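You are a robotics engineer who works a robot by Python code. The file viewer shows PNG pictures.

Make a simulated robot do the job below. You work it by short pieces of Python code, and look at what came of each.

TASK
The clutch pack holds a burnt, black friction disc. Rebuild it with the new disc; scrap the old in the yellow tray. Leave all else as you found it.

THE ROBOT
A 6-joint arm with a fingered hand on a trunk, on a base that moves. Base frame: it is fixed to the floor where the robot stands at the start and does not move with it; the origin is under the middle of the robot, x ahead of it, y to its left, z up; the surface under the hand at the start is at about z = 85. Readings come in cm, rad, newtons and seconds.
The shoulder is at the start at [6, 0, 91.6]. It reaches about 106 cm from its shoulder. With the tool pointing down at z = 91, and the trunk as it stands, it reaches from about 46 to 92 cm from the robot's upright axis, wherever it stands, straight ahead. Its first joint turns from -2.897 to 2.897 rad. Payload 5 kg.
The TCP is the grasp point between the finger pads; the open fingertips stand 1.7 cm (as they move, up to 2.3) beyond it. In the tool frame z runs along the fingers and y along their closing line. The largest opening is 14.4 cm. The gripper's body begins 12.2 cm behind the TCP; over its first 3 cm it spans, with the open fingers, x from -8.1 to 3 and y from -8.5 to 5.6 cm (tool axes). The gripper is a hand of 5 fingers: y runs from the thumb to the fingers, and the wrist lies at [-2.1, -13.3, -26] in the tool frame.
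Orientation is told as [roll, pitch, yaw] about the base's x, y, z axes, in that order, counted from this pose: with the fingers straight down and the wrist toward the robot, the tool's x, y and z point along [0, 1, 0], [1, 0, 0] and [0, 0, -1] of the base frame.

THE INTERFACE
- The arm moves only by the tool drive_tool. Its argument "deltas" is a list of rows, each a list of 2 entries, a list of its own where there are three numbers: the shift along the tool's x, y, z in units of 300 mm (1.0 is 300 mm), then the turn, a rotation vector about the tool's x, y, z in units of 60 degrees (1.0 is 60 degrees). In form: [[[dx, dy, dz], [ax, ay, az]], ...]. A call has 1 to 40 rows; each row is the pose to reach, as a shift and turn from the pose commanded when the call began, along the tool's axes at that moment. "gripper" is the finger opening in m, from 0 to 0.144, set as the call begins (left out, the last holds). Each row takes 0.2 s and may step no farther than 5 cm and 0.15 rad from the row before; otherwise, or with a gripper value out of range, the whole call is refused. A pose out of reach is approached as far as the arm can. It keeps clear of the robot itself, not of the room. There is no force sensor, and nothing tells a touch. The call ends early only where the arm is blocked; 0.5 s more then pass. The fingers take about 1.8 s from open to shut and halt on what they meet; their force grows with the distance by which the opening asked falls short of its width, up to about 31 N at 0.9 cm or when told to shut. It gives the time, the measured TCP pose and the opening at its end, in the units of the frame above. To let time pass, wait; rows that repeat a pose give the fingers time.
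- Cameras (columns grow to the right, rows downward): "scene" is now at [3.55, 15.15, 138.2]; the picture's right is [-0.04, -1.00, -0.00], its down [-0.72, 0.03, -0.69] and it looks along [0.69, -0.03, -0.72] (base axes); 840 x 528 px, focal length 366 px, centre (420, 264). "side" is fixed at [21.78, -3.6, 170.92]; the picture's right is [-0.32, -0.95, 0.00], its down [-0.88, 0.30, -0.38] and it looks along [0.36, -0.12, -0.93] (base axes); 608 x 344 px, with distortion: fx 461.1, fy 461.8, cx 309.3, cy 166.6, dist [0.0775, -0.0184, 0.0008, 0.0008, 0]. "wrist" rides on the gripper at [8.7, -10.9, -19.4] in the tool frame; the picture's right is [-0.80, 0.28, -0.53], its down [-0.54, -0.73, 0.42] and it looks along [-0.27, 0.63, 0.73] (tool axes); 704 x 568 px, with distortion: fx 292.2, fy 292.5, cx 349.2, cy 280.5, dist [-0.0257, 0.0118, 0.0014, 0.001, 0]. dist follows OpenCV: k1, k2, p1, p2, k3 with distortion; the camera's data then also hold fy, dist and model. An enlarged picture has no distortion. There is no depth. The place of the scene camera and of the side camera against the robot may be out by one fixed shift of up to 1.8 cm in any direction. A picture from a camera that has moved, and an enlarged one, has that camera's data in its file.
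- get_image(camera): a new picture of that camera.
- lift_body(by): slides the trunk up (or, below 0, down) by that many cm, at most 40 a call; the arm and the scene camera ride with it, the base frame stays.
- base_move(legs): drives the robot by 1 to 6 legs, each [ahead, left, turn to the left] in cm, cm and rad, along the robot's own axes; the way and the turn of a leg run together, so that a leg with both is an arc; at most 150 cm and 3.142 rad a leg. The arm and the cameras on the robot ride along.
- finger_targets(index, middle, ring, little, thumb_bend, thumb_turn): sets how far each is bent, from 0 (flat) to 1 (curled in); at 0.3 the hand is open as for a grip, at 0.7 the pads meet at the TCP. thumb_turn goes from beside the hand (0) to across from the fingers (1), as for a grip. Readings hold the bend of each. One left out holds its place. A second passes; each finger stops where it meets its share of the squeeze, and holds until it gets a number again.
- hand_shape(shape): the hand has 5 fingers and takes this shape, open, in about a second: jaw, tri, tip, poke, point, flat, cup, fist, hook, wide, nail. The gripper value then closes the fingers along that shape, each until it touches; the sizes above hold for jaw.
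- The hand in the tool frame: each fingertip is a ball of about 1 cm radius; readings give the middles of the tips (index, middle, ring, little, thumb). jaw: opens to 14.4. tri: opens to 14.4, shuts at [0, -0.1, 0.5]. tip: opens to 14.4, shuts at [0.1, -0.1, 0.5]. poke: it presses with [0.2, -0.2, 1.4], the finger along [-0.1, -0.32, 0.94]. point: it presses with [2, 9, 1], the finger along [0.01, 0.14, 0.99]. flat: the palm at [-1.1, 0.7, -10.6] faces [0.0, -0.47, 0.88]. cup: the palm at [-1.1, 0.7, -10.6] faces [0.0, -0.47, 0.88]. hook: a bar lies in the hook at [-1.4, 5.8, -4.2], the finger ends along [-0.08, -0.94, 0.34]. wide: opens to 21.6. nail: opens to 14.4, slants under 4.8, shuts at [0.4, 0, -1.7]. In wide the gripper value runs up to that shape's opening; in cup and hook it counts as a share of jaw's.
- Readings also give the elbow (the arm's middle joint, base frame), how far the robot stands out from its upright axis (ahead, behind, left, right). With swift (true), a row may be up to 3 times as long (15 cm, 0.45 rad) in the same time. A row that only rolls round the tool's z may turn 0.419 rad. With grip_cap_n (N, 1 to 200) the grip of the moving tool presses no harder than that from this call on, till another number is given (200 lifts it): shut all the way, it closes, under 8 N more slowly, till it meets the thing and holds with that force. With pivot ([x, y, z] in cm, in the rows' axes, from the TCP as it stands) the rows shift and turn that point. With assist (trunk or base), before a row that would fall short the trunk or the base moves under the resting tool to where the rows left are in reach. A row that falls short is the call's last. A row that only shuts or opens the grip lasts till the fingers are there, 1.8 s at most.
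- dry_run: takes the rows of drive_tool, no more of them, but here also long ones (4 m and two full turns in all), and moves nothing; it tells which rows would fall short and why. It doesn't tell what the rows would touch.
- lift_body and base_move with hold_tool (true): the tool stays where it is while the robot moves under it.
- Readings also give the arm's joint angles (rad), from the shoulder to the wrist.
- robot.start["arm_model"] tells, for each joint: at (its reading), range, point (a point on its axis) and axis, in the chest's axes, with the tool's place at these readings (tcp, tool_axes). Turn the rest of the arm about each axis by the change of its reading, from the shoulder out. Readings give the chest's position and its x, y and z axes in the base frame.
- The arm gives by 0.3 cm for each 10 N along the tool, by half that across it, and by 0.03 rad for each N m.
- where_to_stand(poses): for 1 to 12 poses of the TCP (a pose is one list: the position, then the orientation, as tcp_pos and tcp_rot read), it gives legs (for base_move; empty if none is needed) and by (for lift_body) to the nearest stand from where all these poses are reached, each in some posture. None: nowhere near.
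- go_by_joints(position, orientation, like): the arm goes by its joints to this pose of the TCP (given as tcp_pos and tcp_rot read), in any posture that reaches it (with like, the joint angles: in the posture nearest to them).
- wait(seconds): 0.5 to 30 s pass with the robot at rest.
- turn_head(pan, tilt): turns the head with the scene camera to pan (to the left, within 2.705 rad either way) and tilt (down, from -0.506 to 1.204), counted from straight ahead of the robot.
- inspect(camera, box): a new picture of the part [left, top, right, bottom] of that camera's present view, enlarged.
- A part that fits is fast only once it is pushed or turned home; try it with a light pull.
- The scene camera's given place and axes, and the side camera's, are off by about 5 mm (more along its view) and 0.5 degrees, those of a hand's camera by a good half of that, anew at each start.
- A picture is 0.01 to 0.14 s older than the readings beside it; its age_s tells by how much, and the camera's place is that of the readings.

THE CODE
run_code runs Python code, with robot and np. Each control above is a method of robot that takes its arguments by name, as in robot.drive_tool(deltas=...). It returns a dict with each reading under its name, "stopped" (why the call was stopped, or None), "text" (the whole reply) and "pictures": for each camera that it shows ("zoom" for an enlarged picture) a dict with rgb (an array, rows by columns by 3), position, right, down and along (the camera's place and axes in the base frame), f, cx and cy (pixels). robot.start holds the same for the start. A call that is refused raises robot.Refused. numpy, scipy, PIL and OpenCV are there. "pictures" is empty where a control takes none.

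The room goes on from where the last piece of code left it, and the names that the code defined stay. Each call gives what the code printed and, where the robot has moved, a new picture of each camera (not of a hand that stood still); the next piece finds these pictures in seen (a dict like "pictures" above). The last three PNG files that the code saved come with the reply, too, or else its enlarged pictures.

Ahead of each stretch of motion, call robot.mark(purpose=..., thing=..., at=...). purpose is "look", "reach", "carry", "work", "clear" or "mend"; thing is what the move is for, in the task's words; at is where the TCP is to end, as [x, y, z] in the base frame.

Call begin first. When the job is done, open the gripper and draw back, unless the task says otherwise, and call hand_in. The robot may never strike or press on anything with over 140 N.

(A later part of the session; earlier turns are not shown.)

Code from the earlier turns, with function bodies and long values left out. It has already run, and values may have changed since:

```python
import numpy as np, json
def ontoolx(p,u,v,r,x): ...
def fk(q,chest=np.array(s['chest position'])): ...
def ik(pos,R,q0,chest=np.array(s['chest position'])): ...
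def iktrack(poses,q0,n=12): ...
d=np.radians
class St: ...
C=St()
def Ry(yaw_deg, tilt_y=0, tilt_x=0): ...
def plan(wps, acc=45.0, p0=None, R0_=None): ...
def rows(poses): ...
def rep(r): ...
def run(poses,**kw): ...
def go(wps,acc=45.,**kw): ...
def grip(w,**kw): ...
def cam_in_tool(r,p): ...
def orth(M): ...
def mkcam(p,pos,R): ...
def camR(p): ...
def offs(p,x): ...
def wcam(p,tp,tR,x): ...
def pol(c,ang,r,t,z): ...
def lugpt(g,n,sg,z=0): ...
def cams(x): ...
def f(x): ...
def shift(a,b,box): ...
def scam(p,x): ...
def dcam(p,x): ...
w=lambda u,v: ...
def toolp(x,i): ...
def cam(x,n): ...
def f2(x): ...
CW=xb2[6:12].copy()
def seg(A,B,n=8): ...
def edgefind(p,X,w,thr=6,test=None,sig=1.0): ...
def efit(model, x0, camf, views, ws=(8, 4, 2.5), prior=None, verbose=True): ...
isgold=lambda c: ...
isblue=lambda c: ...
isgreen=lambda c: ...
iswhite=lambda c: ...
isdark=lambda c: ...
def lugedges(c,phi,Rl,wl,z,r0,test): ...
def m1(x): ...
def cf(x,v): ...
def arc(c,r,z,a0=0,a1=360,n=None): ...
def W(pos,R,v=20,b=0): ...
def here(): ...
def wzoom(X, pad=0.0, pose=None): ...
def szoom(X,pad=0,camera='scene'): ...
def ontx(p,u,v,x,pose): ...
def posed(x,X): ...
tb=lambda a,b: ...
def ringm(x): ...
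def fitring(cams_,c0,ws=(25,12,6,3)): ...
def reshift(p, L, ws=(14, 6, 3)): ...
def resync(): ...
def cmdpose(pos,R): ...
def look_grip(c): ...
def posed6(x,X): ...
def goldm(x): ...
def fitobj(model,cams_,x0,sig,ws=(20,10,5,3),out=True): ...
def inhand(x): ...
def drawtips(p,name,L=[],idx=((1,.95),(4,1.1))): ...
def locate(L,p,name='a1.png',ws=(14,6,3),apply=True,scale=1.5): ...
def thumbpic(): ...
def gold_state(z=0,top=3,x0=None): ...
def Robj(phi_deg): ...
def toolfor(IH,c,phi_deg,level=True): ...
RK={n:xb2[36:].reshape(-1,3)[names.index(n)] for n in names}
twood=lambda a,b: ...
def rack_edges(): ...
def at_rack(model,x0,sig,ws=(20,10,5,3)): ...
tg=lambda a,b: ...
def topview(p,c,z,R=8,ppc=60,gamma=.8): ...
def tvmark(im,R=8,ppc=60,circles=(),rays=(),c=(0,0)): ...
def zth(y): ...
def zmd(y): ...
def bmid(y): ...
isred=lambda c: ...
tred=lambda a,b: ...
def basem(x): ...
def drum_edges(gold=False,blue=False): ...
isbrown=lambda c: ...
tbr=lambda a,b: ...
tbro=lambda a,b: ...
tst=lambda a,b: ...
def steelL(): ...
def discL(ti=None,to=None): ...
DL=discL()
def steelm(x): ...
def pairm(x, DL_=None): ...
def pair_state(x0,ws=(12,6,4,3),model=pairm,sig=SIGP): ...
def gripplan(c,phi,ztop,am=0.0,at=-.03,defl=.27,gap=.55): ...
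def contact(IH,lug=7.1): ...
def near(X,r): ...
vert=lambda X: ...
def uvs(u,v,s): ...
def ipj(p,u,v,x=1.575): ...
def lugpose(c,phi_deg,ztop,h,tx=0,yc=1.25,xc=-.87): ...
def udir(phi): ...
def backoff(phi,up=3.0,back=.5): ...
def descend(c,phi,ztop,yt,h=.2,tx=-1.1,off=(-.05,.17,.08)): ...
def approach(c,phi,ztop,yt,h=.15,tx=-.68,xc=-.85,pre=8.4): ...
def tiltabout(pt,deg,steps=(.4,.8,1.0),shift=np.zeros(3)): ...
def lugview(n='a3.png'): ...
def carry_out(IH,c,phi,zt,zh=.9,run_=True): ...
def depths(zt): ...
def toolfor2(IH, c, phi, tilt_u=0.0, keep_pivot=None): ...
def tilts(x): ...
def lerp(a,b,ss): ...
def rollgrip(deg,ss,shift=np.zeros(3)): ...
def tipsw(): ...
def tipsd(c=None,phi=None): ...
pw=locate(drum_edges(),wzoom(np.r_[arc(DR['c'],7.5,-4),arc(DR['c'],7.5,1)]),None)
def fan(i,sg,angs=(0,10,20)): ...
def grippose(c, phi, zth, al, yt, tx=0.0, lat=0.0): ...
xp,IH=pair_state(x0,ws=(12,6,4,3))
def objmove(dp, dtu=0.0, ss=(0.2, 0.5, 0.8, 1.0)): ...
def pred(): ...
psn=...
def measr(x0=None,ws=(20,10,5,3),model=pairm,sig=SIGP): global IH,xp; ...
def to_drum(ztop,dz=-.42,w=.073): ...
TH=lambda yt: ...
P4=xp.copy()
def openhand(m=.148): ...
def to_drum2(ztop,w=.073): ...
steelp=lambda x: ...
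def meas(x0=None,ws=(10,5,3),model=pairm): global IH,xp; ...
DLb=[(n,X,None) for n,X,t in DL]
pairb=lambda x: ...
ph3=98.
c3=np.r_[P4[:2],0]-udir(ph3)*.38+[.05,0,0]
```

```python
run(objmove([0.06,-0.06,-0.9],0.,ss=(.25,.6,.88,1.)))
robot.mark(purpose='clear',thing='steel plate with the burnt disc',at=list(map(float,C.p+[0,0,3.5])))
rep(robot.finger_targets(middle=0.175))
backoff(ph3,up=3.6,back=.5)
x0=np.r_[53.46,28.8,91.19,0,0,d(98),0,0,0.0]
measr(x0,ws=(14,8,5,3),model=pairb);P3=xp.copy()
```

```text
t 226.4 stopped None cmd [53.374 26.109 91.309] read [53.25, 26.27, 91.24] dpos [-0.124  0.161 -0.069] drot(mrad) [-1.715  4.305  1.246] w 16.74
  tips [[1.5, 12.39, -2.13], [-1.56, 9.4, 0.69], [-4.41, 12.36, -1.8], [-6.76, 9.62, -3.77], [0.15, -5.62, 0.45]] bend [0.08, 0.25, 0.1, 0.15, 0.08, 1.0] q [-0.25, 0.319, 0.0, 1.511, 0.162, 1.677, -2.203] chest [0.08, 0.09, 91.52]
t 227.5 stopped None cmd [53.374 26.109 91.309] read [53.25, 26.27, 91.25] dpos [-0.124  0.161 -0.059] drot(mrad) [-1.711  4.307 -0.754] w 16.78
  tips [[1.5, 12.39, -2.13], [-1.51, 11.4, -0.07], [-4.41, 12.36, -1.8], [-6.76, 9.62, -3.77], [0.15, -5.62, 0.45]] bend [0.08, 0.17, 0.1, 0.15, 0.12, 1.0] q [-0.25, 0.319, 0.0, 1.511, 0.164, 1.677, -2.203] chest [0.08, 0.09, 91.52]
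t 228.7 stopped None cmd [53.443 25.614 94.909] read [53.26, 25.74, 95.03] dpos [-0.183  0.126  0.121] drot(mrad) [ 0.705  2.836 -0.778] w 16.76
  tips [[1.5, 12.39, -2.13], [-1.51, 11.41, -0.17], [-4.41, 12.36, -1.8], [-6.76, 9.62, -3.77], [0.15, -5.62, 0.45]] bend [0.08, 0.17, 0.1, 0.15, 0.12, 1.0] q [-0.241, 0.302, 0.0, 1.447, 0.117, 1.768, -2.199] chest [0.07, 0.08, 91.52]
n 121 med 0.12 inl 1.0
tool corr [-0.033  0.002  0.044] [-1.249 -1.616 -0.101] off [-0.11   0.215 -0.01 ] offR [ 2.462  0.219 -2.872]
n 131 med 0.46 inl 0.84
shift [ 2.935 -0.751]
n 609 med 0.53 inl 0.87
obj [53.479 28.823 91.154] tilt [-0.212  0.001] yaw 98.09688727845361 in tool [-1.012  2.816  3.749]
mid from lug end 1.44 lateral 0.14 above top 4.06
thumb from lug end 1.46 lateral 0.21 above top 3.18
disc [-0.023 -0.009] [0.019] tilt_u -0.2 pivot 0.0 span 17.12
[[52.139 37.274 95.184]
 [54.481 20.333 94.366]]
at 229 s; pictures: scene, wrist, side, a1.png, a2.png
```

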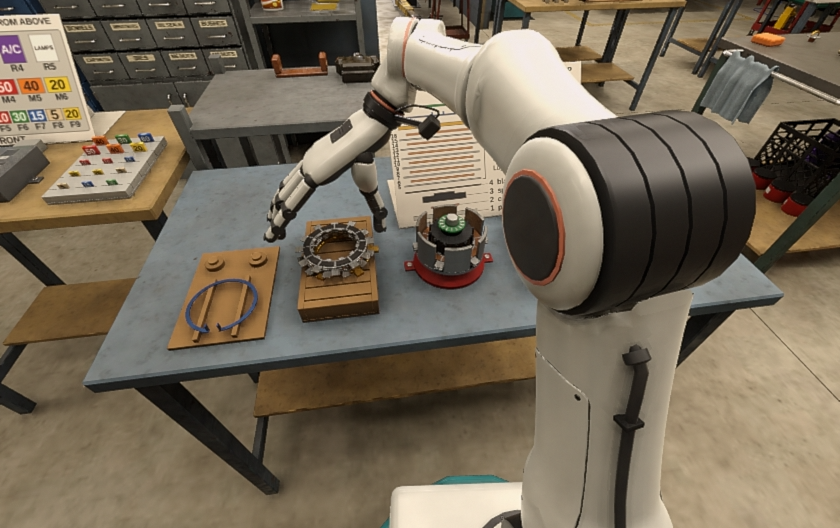

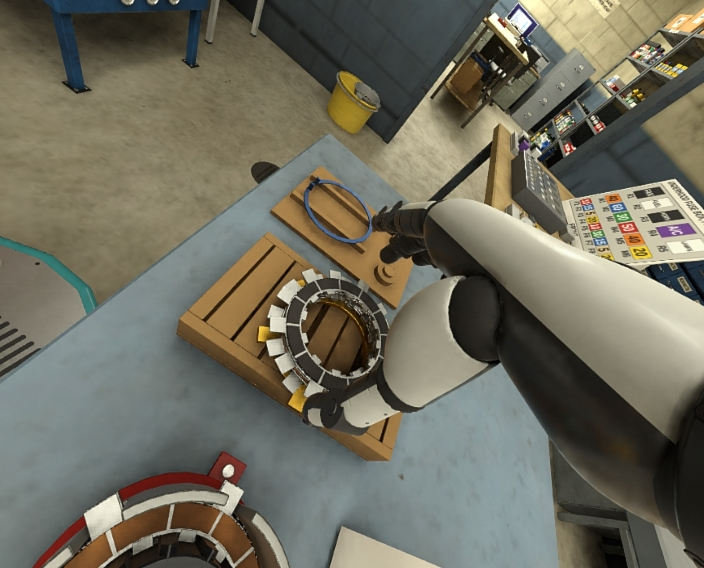

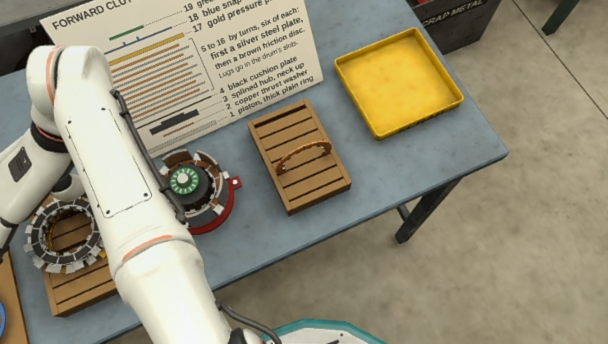

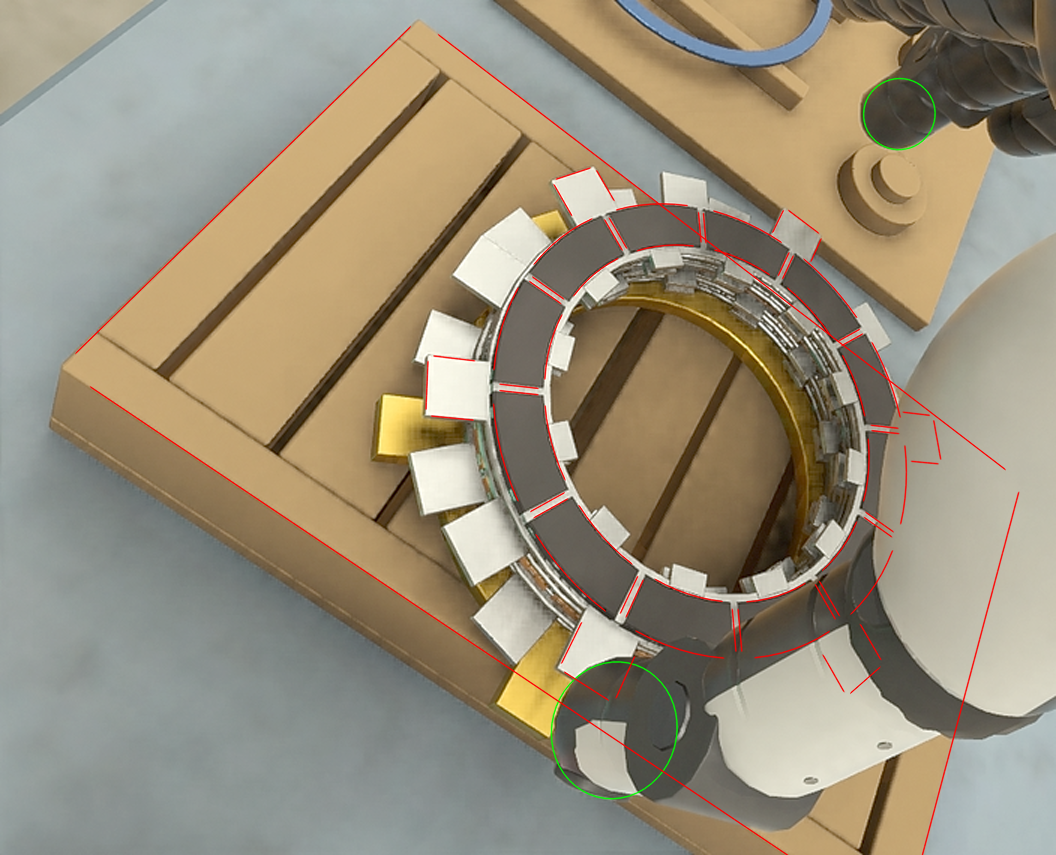

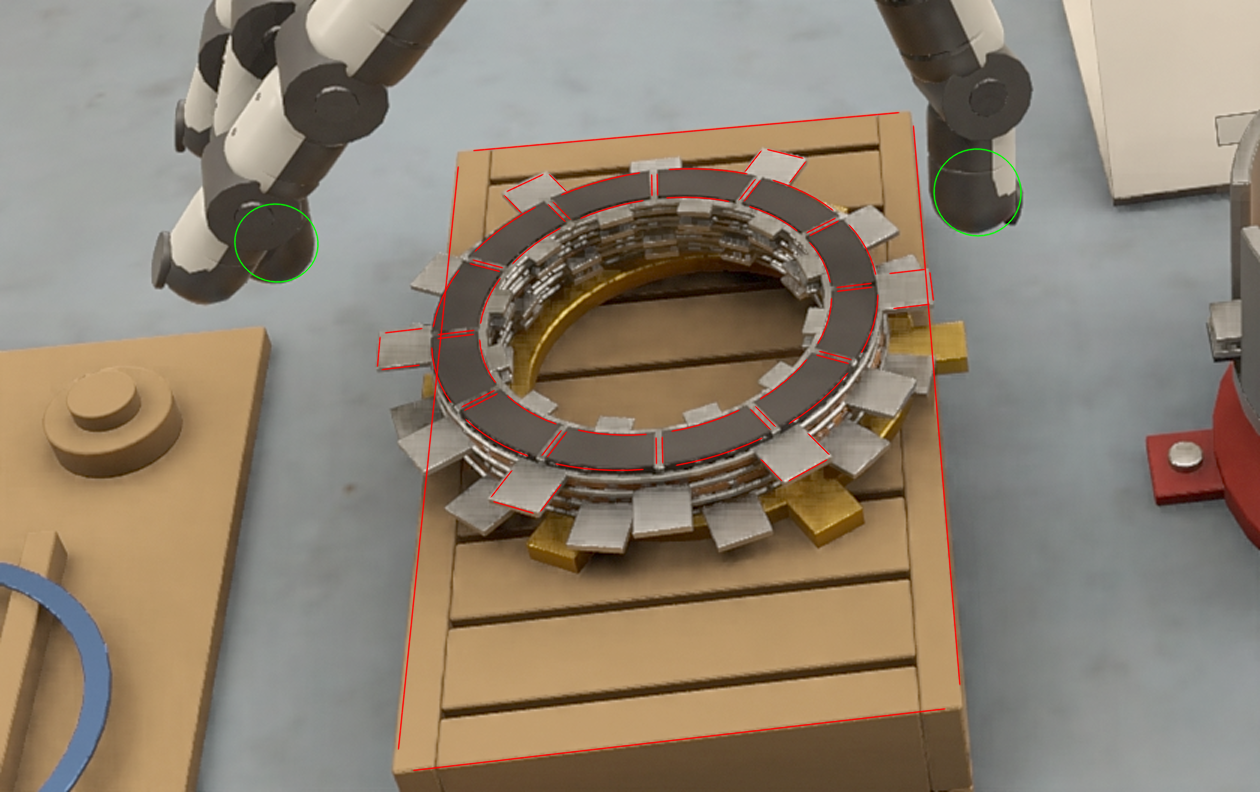

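```python
def nailpose(c,ang,Rm,znail,yaw,tx=0.,zn=-0.6):
    # middle between the nails at radius Rm, angle ang from c; nail plane (tool z=zn) at height znail
    R=Ry(yaw,0,tx);return np.r_[c[:2],znail]+udir(ang)*Rm-R@np.array([0.35,0,zn]),R
hp,Rn=nailpose(P3,278.1,5.05,91.46+1.0,98.1)
robot.mark(purpose='reach',thing='burnt friction disc',at=list(map(float,hp-[0,0,1.3])))
rep(robot.hand_shape(shape='nail'))
go([W(hp+[0,0,2.2],Rn,2.2)],acc=10,gripper=.028,grip_cap_n=8)
print(C.last['width'],C.last['fingertips'])
if C.last['fingertips'][0][2]<-1.0: go([W(hp,Rn,6)],acc=25)
def nailview(n=2.6):
    global pw,psn
    T=tipsw();m=(T[0]+T[4])/2
    pw=wcam(wzoom(near(m-[0,0,.6],n)),*here(),CW);psn=szoom(near(m-[0,0,.6],n))
    sh=reshift(szoom(np.r_[arc(P3[:3],10,-2),arc(P3[:3],10,2),[RK['LR_FR'],RK['LR_FL']]],3),rack_edges())
    drawtips(pw,'a1.png',[],idx=((0,.95),(4,1.1)));drawtips(psn,'a2.png',[],idx=((0,.95),(4,1.1)))
    print(T[[0,4]])
pw=locate(rack_edges(),wzoom(np.r_[arc(P3[:3],9.2,0),[RK['LR_FR'],RK['LR_FL']]],3),None)
nailview()
```

```text
t 229.6 stopped None cmd [53.443 25.614 94.909] read [53.29, 25.72, 95.0] dpos [-0.153  0.106  0.091] drot(mrad) [-1.473  3.336 -1.767] w 13.23
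  tips [[0.09, 8.16, 0.44], [-1.28, -0.51, -6.5], [-3.61, -0.98, -7.56], [-5.15, -1.06, -8.15], [0.02, -8.24, 0.3]] bend [0.3, 0.92, 0.94, 0.93, 0.32, 0.97] q [-0.241, 0.302, 0.0, 1.447, 0.115, 1.766, -2.197] chest [0.07, 0.08, 91.52]
t 232.5 stopped None cmd [54.646 23.657 94.07 ] read [54.42, 23.79, 94.01] dpos [-0.226  0.133 -0.06 ] drot(mrad) [-4.051  3.318 -0.057] w 2.98
  tips [[0.27, 2.44, -1.64], [-1.26, -0.61, -6.69], [-3.49, -1.05, -7.87], [-5.07, -1.2, -8.74], [0.32, -2.69, -1.83]] bend [0.72, 0.93, 0.95, 0.96, 0.48, 1.0] q [-0.206, 0.25, 0.0, 1.527, 0.164, 1.637, -2.138] chest [0.07, 0.08, 91.52]
2.98 [[0.27, 2.44, -1.64], [-1.26, -0.61, -6.69], [-3.49, -1.05, -7.87], [-5.07, -1.2, -8.74], [0.32, -2.69, -1.83]]
t 233.8 stopped None cmd [54.646 23.657 91.87 ] read [54.51, 23.8, 91.95] dpos [-0.136  0.143  0.08 ] drot(mrad) [-4.051  3.318 -0.057] w 2.85
  tips [[0.27, 2.44, -1.58], [-1.19, -0.52, -6.73], [-3.62, -1.04, -7.83], [-5.22, -1.22, -8.79], [0.31, -2.6, -1.81]] bend [0.71, 0.93, 0.95, 0.96, 0.48, 1.0] q [-0.206, 0.262, 0.0, 1.566, 0.19, 1.588, -2.149] chest [0.07, 0.08, 91.52]
n 109 med 0.09 inl 1.0
tool corr [ 0.014 -0.034  0.004] [-0.243 -0.702 -0.685] off [-0.095  0.181 -0.006] offR [-1.289  1.621 -2.74 ]
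n 92 med 0.34 inl 0.82
shift [ 1.177 -0.08 ]
[[53.942 26.222 93.436]
 [54.614 21.227 93.684]]
at 234 s; pictures: scene, wrist, side, a1.png, a2.png
```

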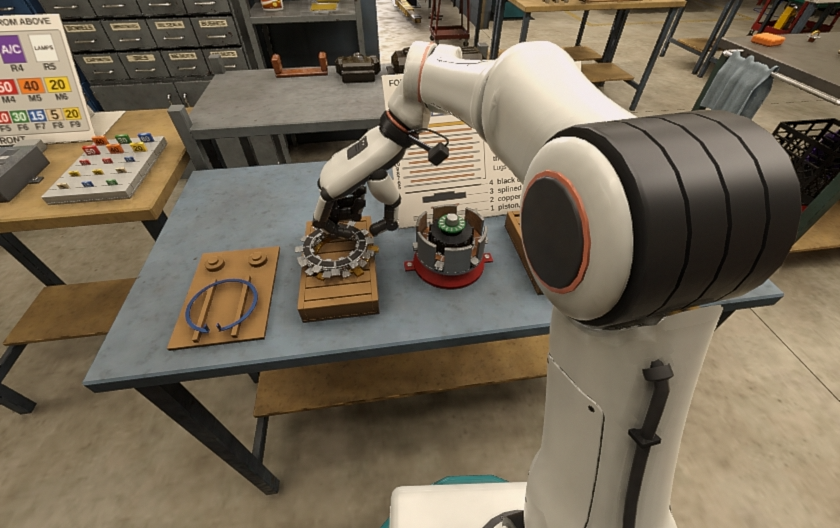

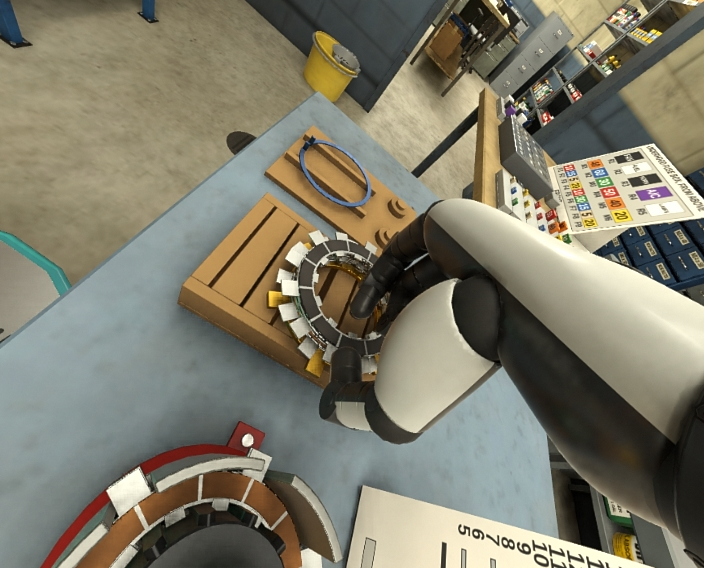

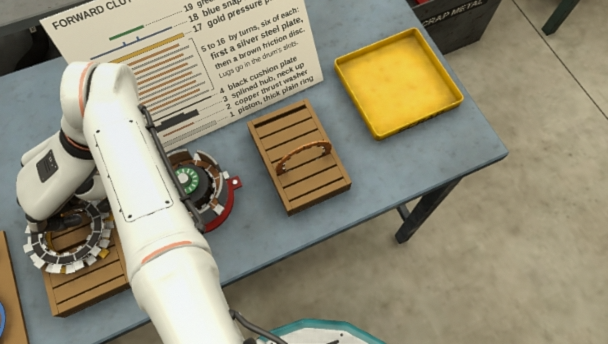

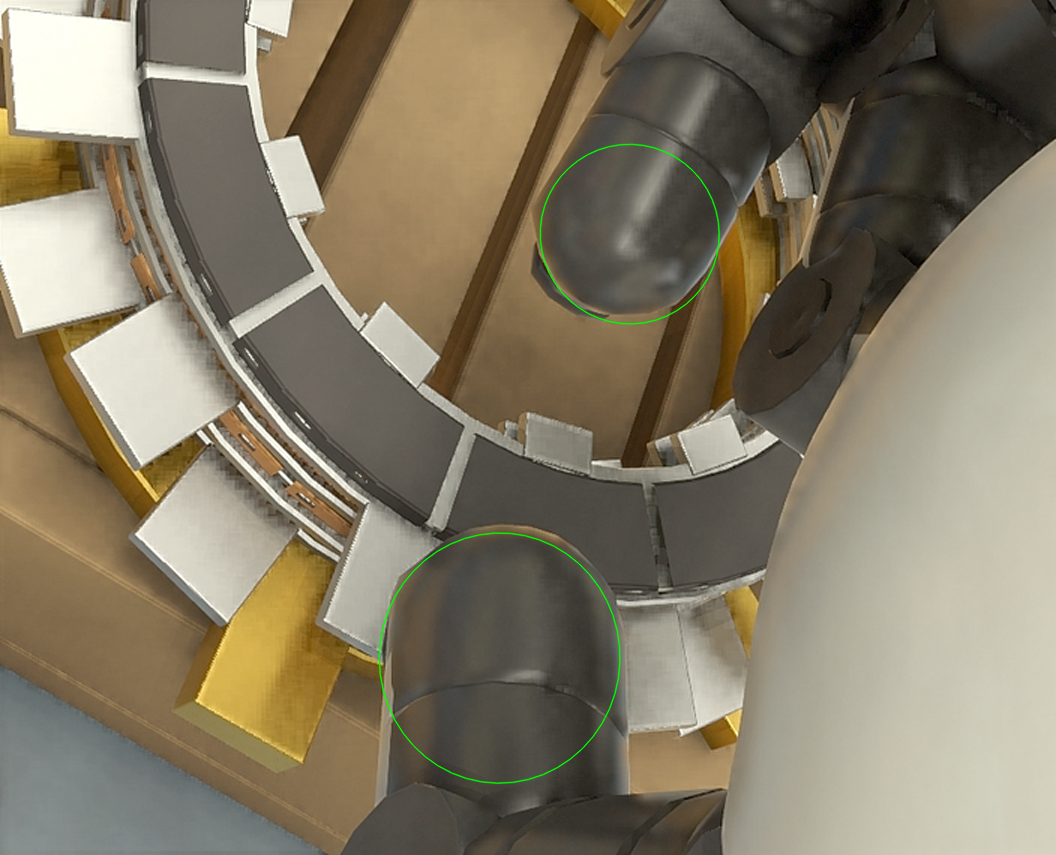

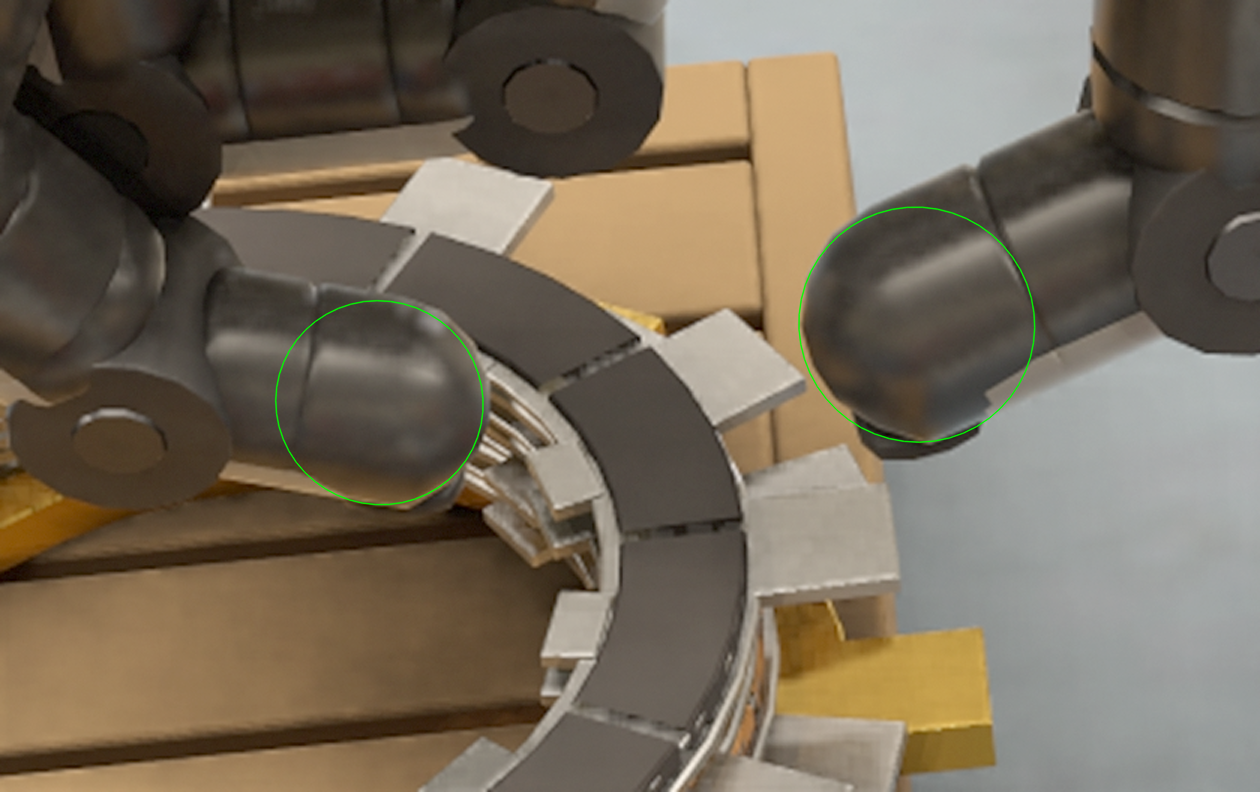

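```python
T=tipsw();m=(T[0]+T[4])/2;tgt=np.r_[P3[:2],0]+udir(278.1)*4.92
dp=np.r_[(tgt-m)[:2],-1.30];print(dp)
run([(C.p+dp*s,C.R) for s in(.1,.3,.55,.8,.95,1.)],gripper=.018)
pw=locate(rack_edges(),wzoom(np.r_[arc(P3[:3],9.2,0),[RK['LR_FR'],RK['LR_FL']]],3),None)
nailview(2.3)
```

```text
[-0.106  0.227 -1.3  ]
t 235.3 stopped None cmd [54.541 23.885 90.57 ] read [54.41, 24.07, 90.61] dpos [-0.131  0.185  0.04 ] drot(mrad) [-4.051  3.318 -0.057] w 1.87
  tips [[0.37, 1.98, -1.6], [-1.19, -0.52, -6.73], [-3.42, -0.97, -7.92], [-5.22, -1.22, -8.79], [0.29, -2.02, -1.78]] bend [0.72, 0.93, 0.95, 0.96, 0.5, 1.0] q [-0.209, 0.265, 0.0, 1.592, 0.209, 1.553, -2.15] chest [0.07, 0.08, 91.52]
n 107 med 0.09 inl 1.0
tool corr [-0.015 -0.02  -0.027] [-0.282 -0.659 -0.728] off [-0.111  0.161 -0.033] offR [-1.329  1.663 -2.783]
n 97 med 0.38 inl 0.8
shift [ 1.295 -0.147]
[[53.787 25.959 92.131]
 [54.43  22.011 92.325]]
at 235 s; pictures: scene, wrist, side, a1.png, a2.png
```

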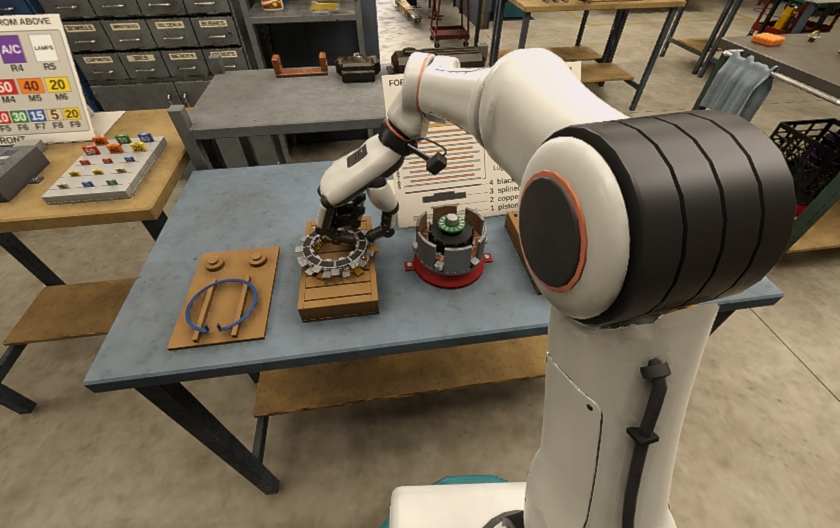

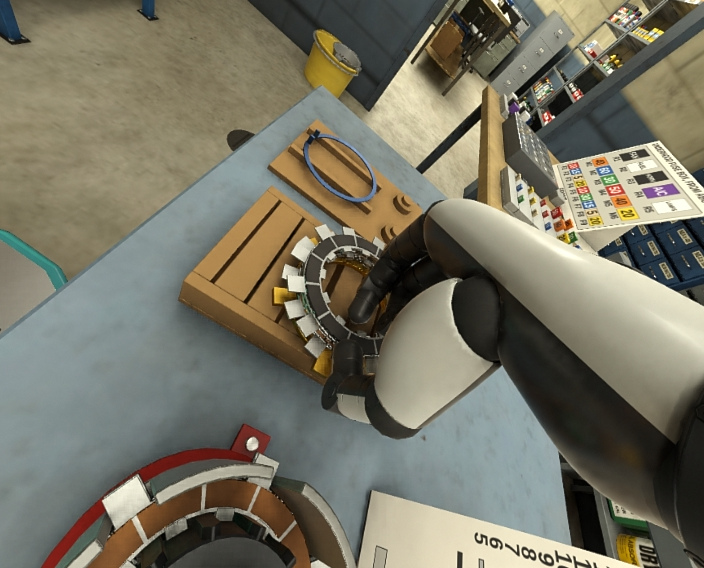

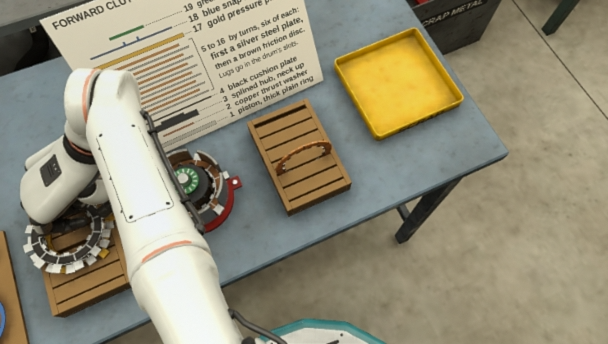

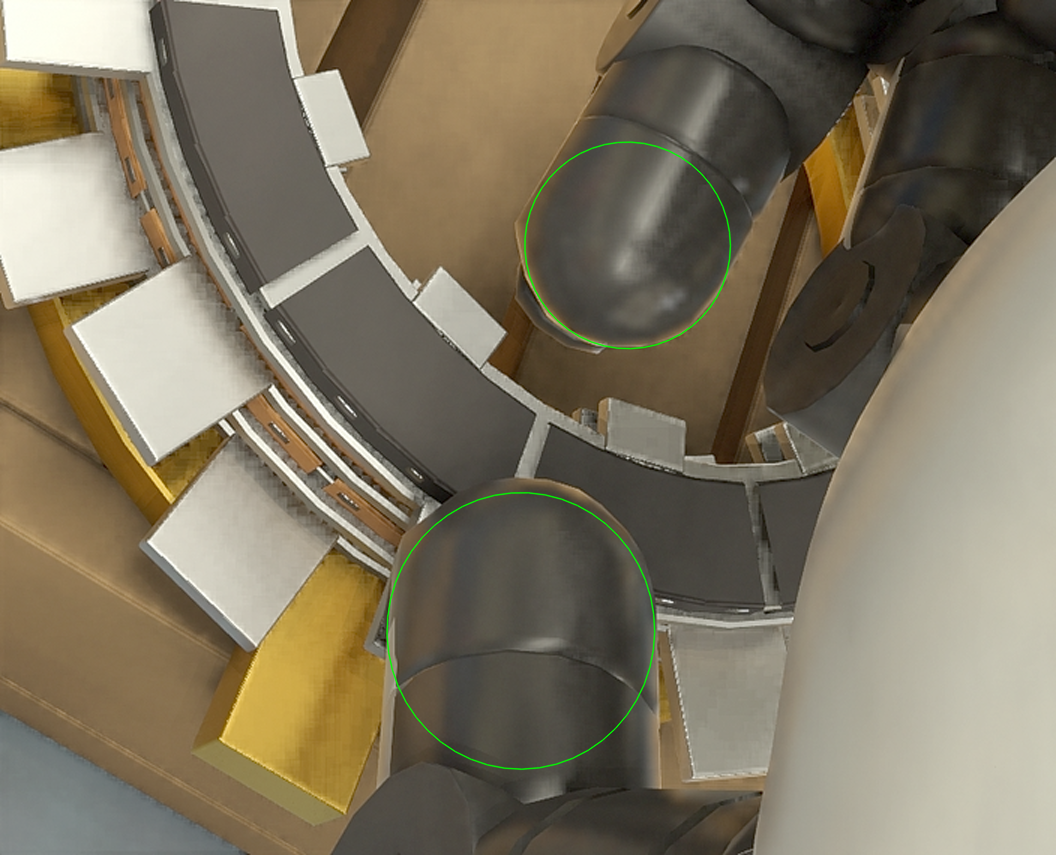

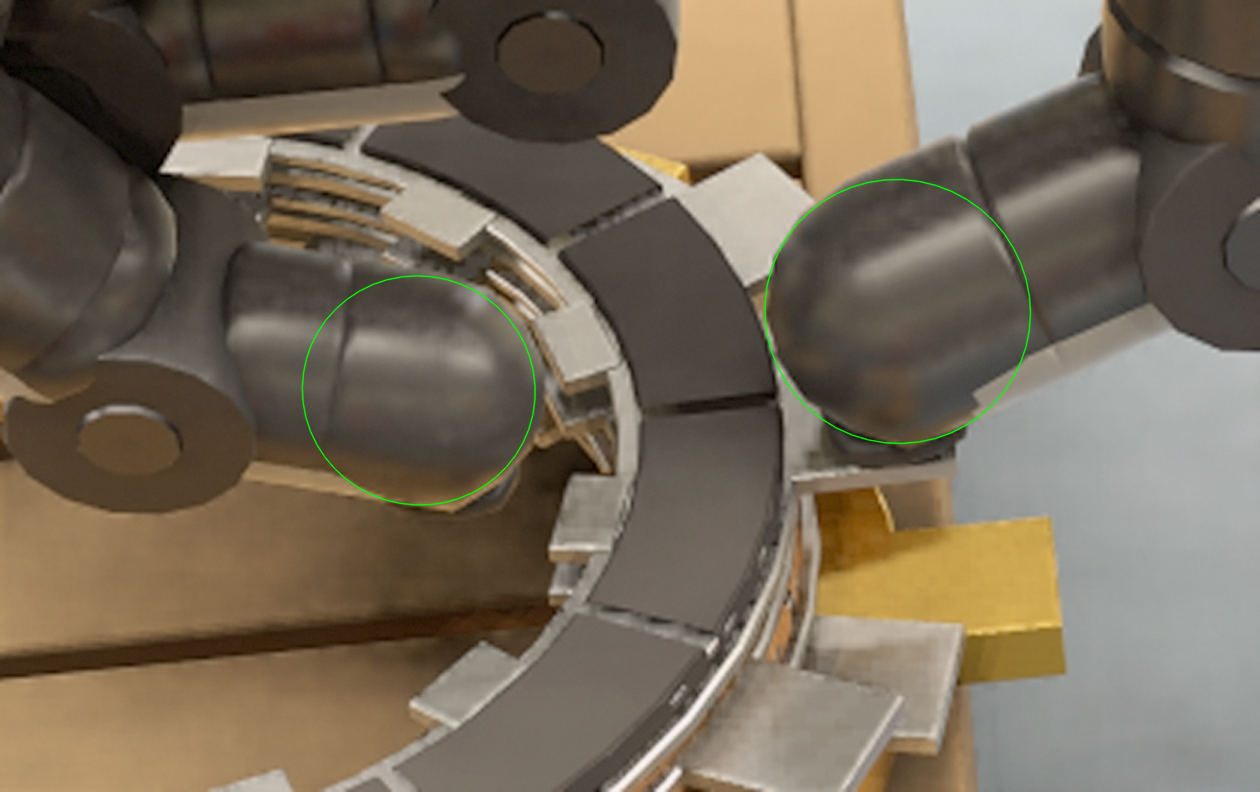

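```python
robot.mark(purpose='work',thing='burnt friction disc',at=list(map(float,C.p)))
run([(C.p-[0,0,.05],C.R)]*4,gripper=0.0,grip_cap_n=8)
pw=locate(rack_edges(),wzoom(np.r_[arc(P3[:3],9.2,0),[RK['LR_FR'],RK['LR_FL']]],3),None)
nailview(2.3)
```

```text
t 236.9 stopped None cmd [54.541 23.885 90.52 ] read [54.41, 24.03, 90.59] dpos [-0.131  0.145  0.07 ] drot(mrad) [-4.051  3.318 -0.057] w 0.71
  tips [[0.55, 1.21, -1.76], [-1.16, -0.5, -7.7], [-3.5, -0.87, -8.66], [-5.22, -1.0, -9.48], [0.35, -1.64, -1.87]] bend [0.74, 0.98, 0.99, 1.0, 0.52, 1.0] q [-0.209, 0.265, 0.0, 1.593, 0.211, 1.552, -2.152] chest [0.07, 0.07, 91.52]
n 107 med 0.09 inl 1.0
tool corr [-0.005 -0.031  0.026] [-0.247 -0.743 -0.746] off [-0.115  0.129 -0.006] offR [-1.293  1.58  -2.8  ]
n 98 med 0.45 inl 0.81
shift [ 1.207 -0.182]
[[53.713 25.141 92.27 ]
 [54.313 22.348 92.39 ]]
at 237 s; pictures: scene, wrist, side, a1.png, a2.png
```

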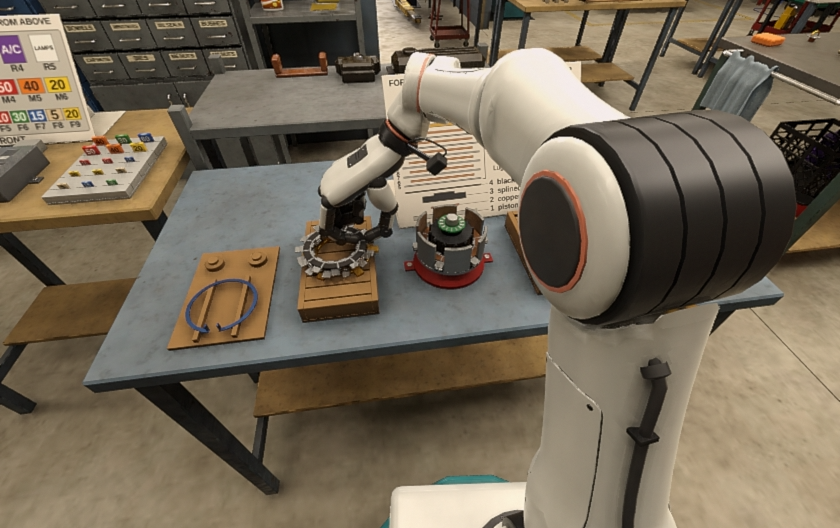

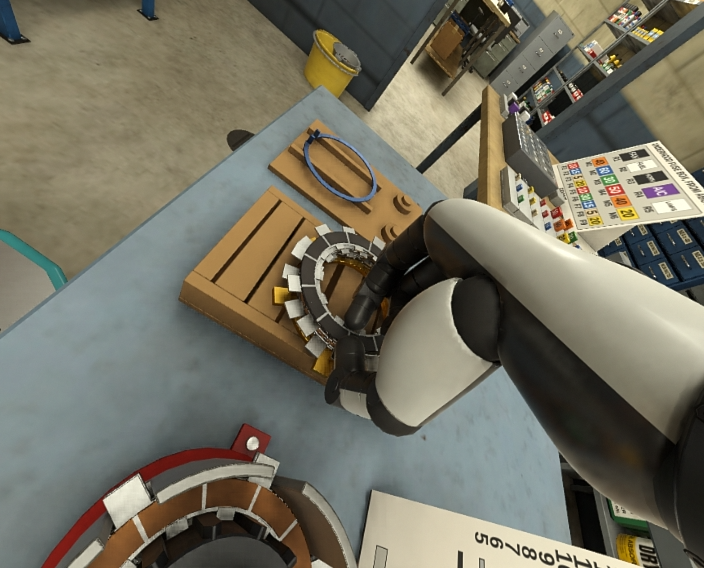

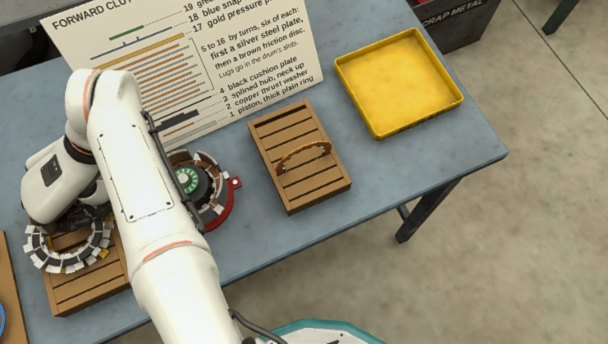

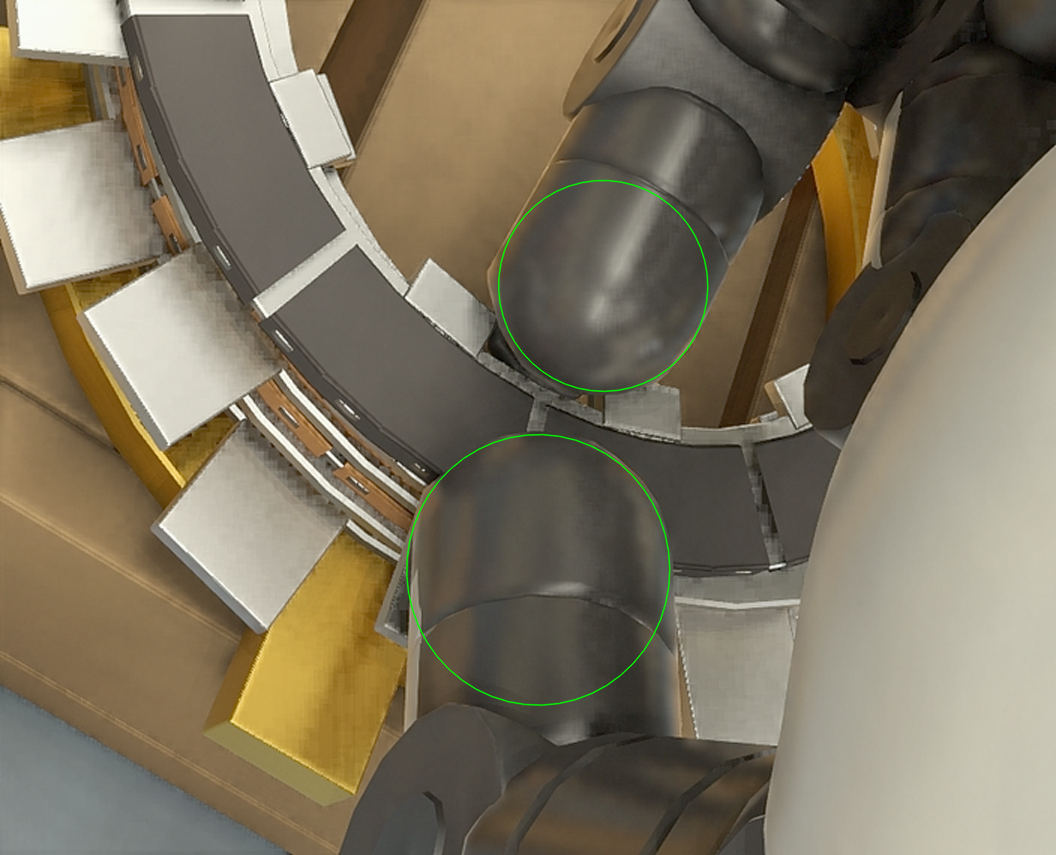

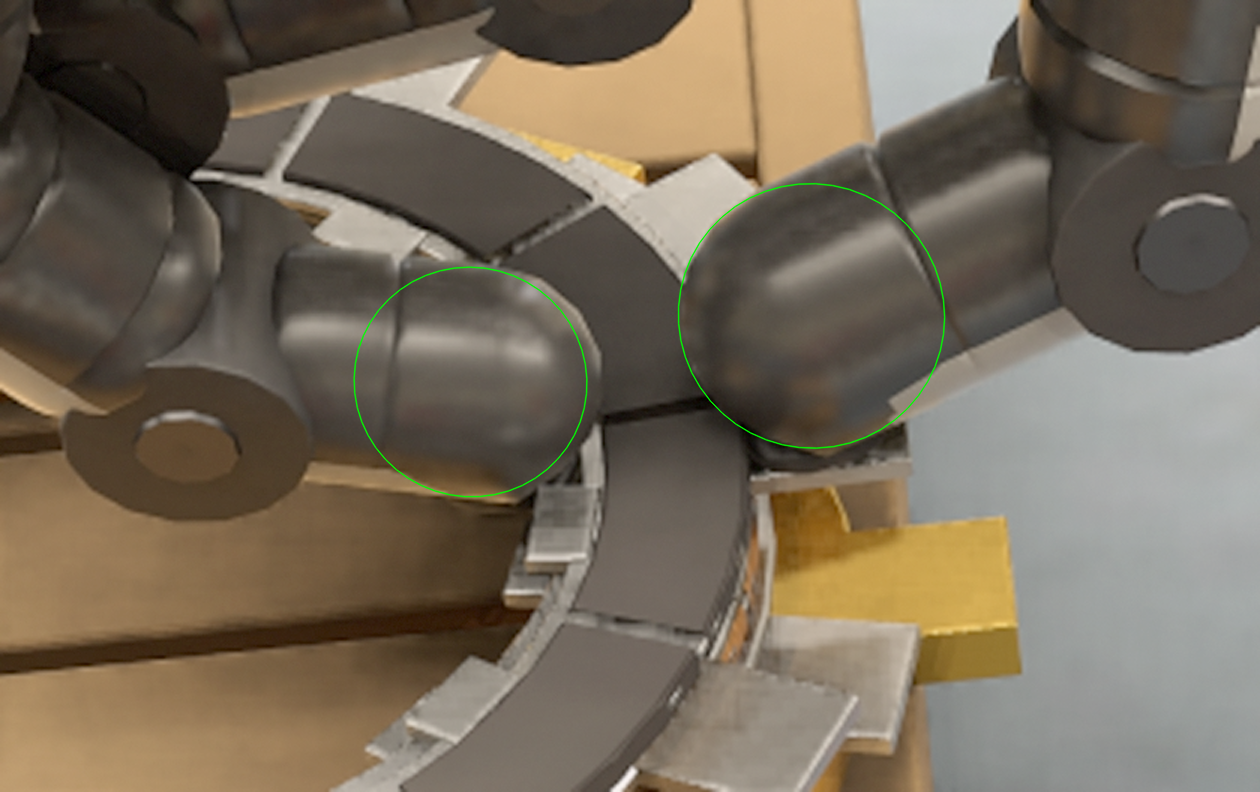

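```python
robot.mark(purpose='carry',thing='burnt friction disc',at=list(map(float,C.p+[0,0,1.4])))
run([(C.p+[0,0,z],C.R) for z in(.2,.6,1.1,1.4)])
discb=lambda x:[(n,posed6(x,X),t) for n,X,t in DLb]
discn=lambda x:[(n,posed6(x,X),t) for n,X,t in DL]
pw=locate(rack_edges(),wzoom(np.r_[arc(P3[:3],9.2,0),[RK['LR_FR'],RK['LR_FL']]],3),None)
psn=szoom(np.r_[arc(P3[:3],9,-2),arc(P3[:3],9,4)],2)
drawtips(pw,'a1.png',[],idx=((0,.95),(4,1.1)));drawtips(psn,'a2.png',[],idx=((0,.95),(4,1.1)))
```

```text
t 238.1 stopped None cmd [54.541 23.885 91.92 ] read [54.38, 23.94, 92.01] dpos [-0.161  0.055  0.09 ] drot(mrad) [-5.889  2.036  1.944] w 0.54
  tips [[0.43, 1.17, -1.58], [-1.17, -0.42, -7.81], [-3.62, -0.73, -8.74], [-5.24, -0.91, -9.64], [0.35, -1.64, -1.87]] bend [0.74, 0.98, 1.0, 1.0, 0.53, 1.0] q [-0.209, 0.26, 0.0, 1.566, 0.19, 1.587, -2.143] chest [0.07, 0.08, 91.52]
n 107 med 0.11 inl 1.0
tool corr [ 0.07  -0.001  0.086] [-0.307 -0.577 -1.97 ] off [-0.046  0.128  0.08 ] offR [-3.193  0.464 -2.026]
at 238 s; pictures: scene, wrist, side, a1.png, a2.png
```

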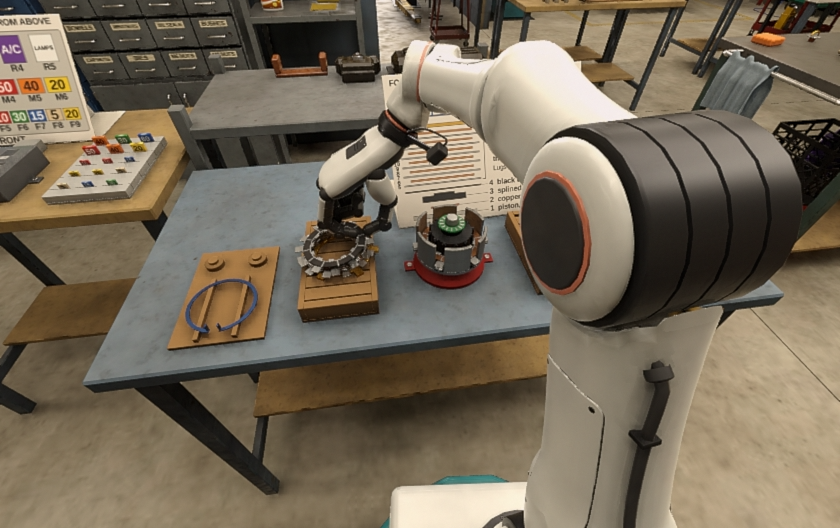

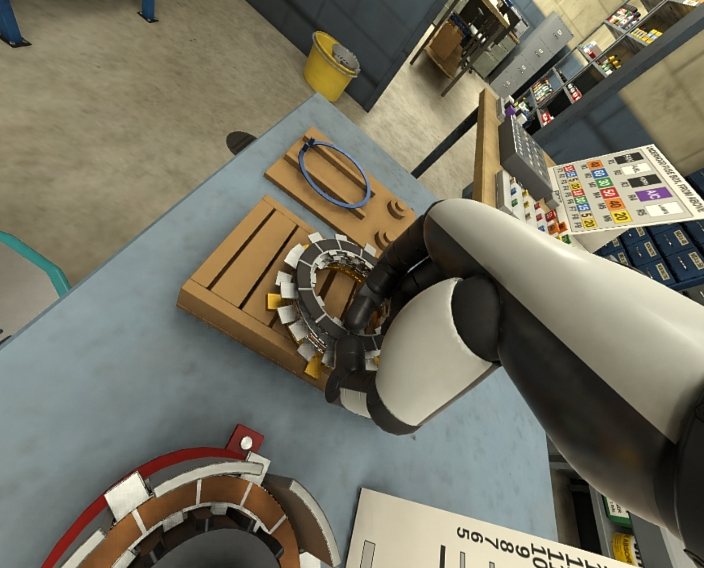

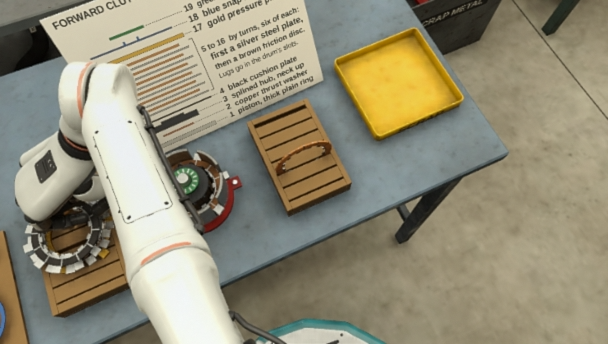

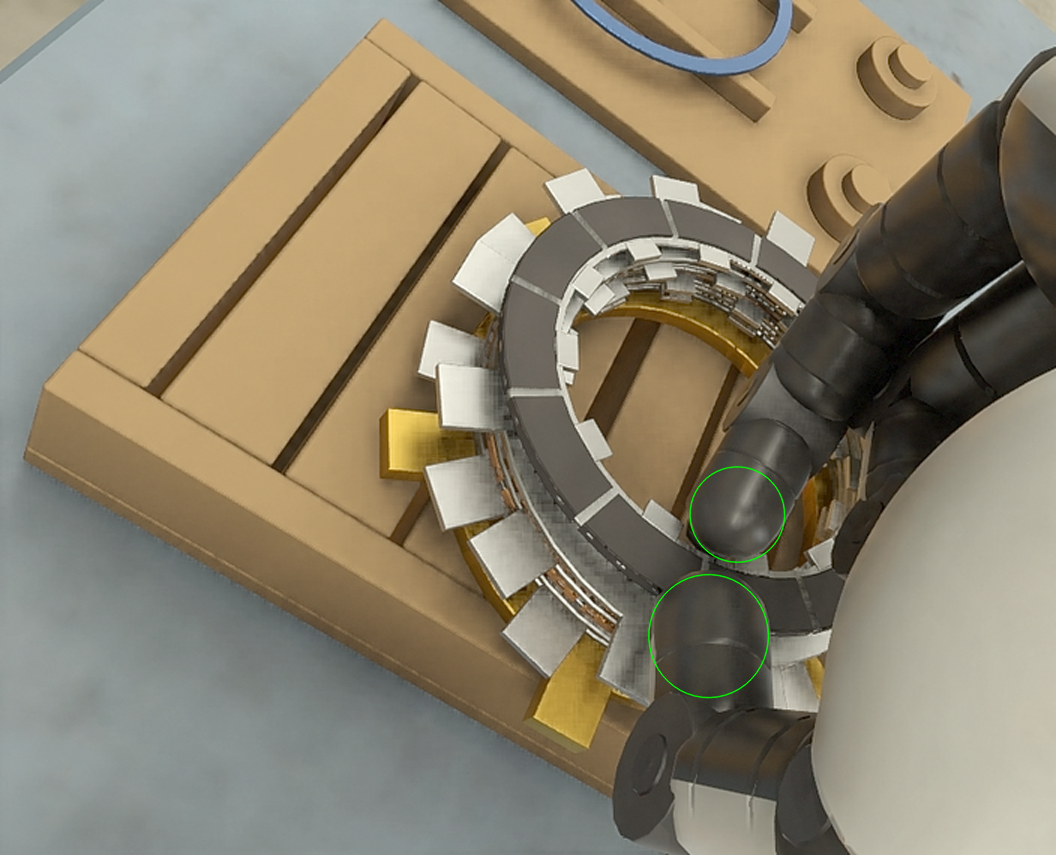

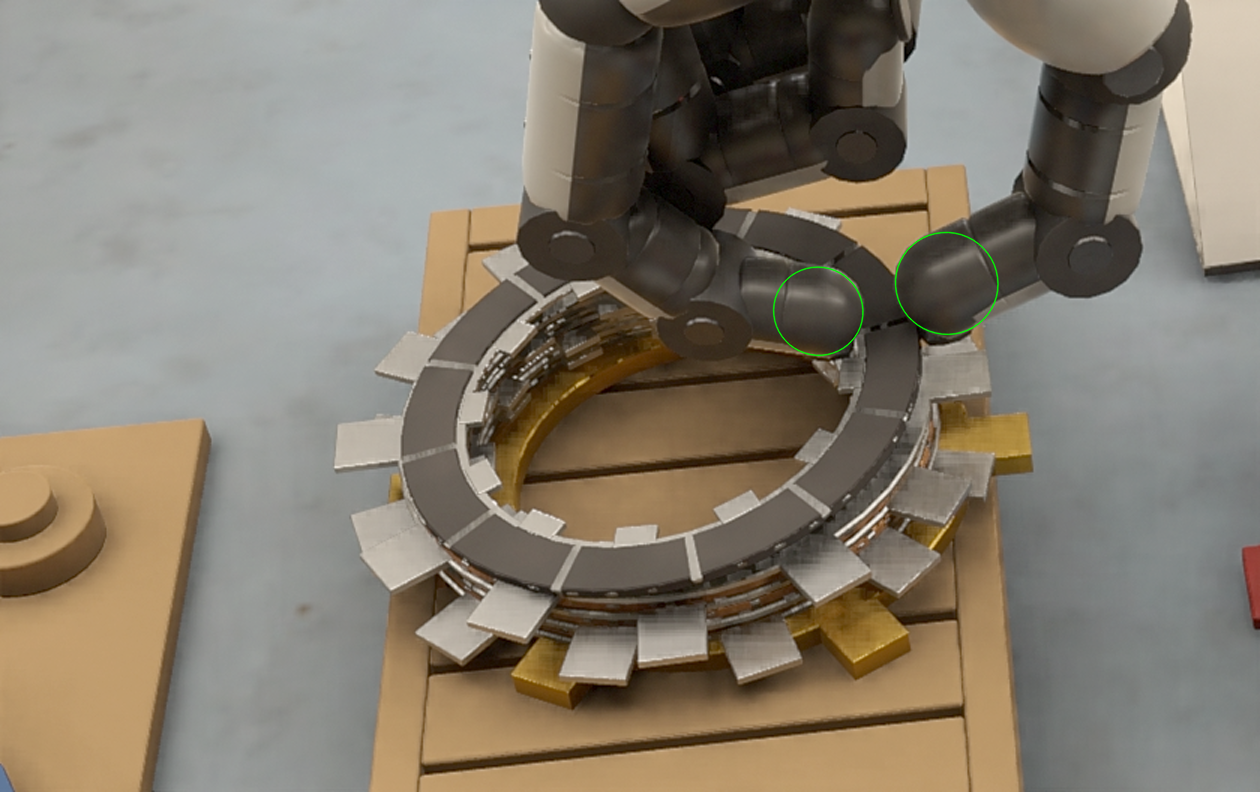

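```python
run([(C.p+[0,0,z],C.R) for z in(.3,.8,1.3,1.6)])
SIGD=np.array([1.5,1.5,1.5,.3,.3,.3])
def discstate(x0,model=discb,ws=(24,12,6,3),sig=SIGD):
    global pw,psn
    pw=locate(rack_edges(),wzoom(np.r_[arc(P3[:3],9.2,0),arc(x0[:3],7,2),[RK['LR_FR'],RK['LR_FL']]],3),None)
    psn=reshift(szoom(np.r_[arc(P3[:3],10,-2),arc(x0[:3],10,2),[RK['LR_FR'],RK['LR_FL']]],3),rack_edges())
    x=fitobj(model,{'w':pw,'s':psn},x0,sig,out=False,ws=ws);ih=inhand(x)
    drawtips(pw,'a1.png',model(x),idx=((0,.95),(4,1.1)));drawtips(psn,'a2.png',model(x),idx=((0,.95),(4,1.1)));return x,ih
xd,IHd=discstate(np.r_[53.2,28.7,93.0,-d(14),0,d(102)])
```

```text
t 239.4 stopped None cmd [54.541 23.885 93.52 ] read [54.32, 24.13, 93.63] dpos [-0.221  0.245  0.11 ] drot(mrad) [-4.753  1.196 -0.049] w 0.01
  tips [[0.45, 0.81, -1.44], [-1.32, -0.64, -6.79], [-3.65, -0.94, -7.92], [-5.26, -1.13, -8.84], [0.28, -0.92, -1.78]] bend [0.75, 0.93, 0.95, 0.96, 0.57, 1.0] q [-0.211, 0.253, 0.0, 1.536, 0.173, 1.621, -2.135] chest [0.07, 0.08, 91.52]
n 105 med 0.08 inl 1.0
tool corr [-0.018  0.081 -0.127] [-0.324 -0.459 -1.021] off [-0.064  0.21  -0.047] offR [-2.076 -0.258 -3.071]
n 103 med 0.5 inl 0.84
shift [ 1.147 -0.208]
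n 212 med 1.0 inl 0.66
obj [52.935 28.884 92.637] tilt [-13.134  -9.023] yaw 106.15187176518761 in tool [0.852 4.963 0.814]
at 239 s; pictures: scene, wrist, side, a1.png, a2.png
```

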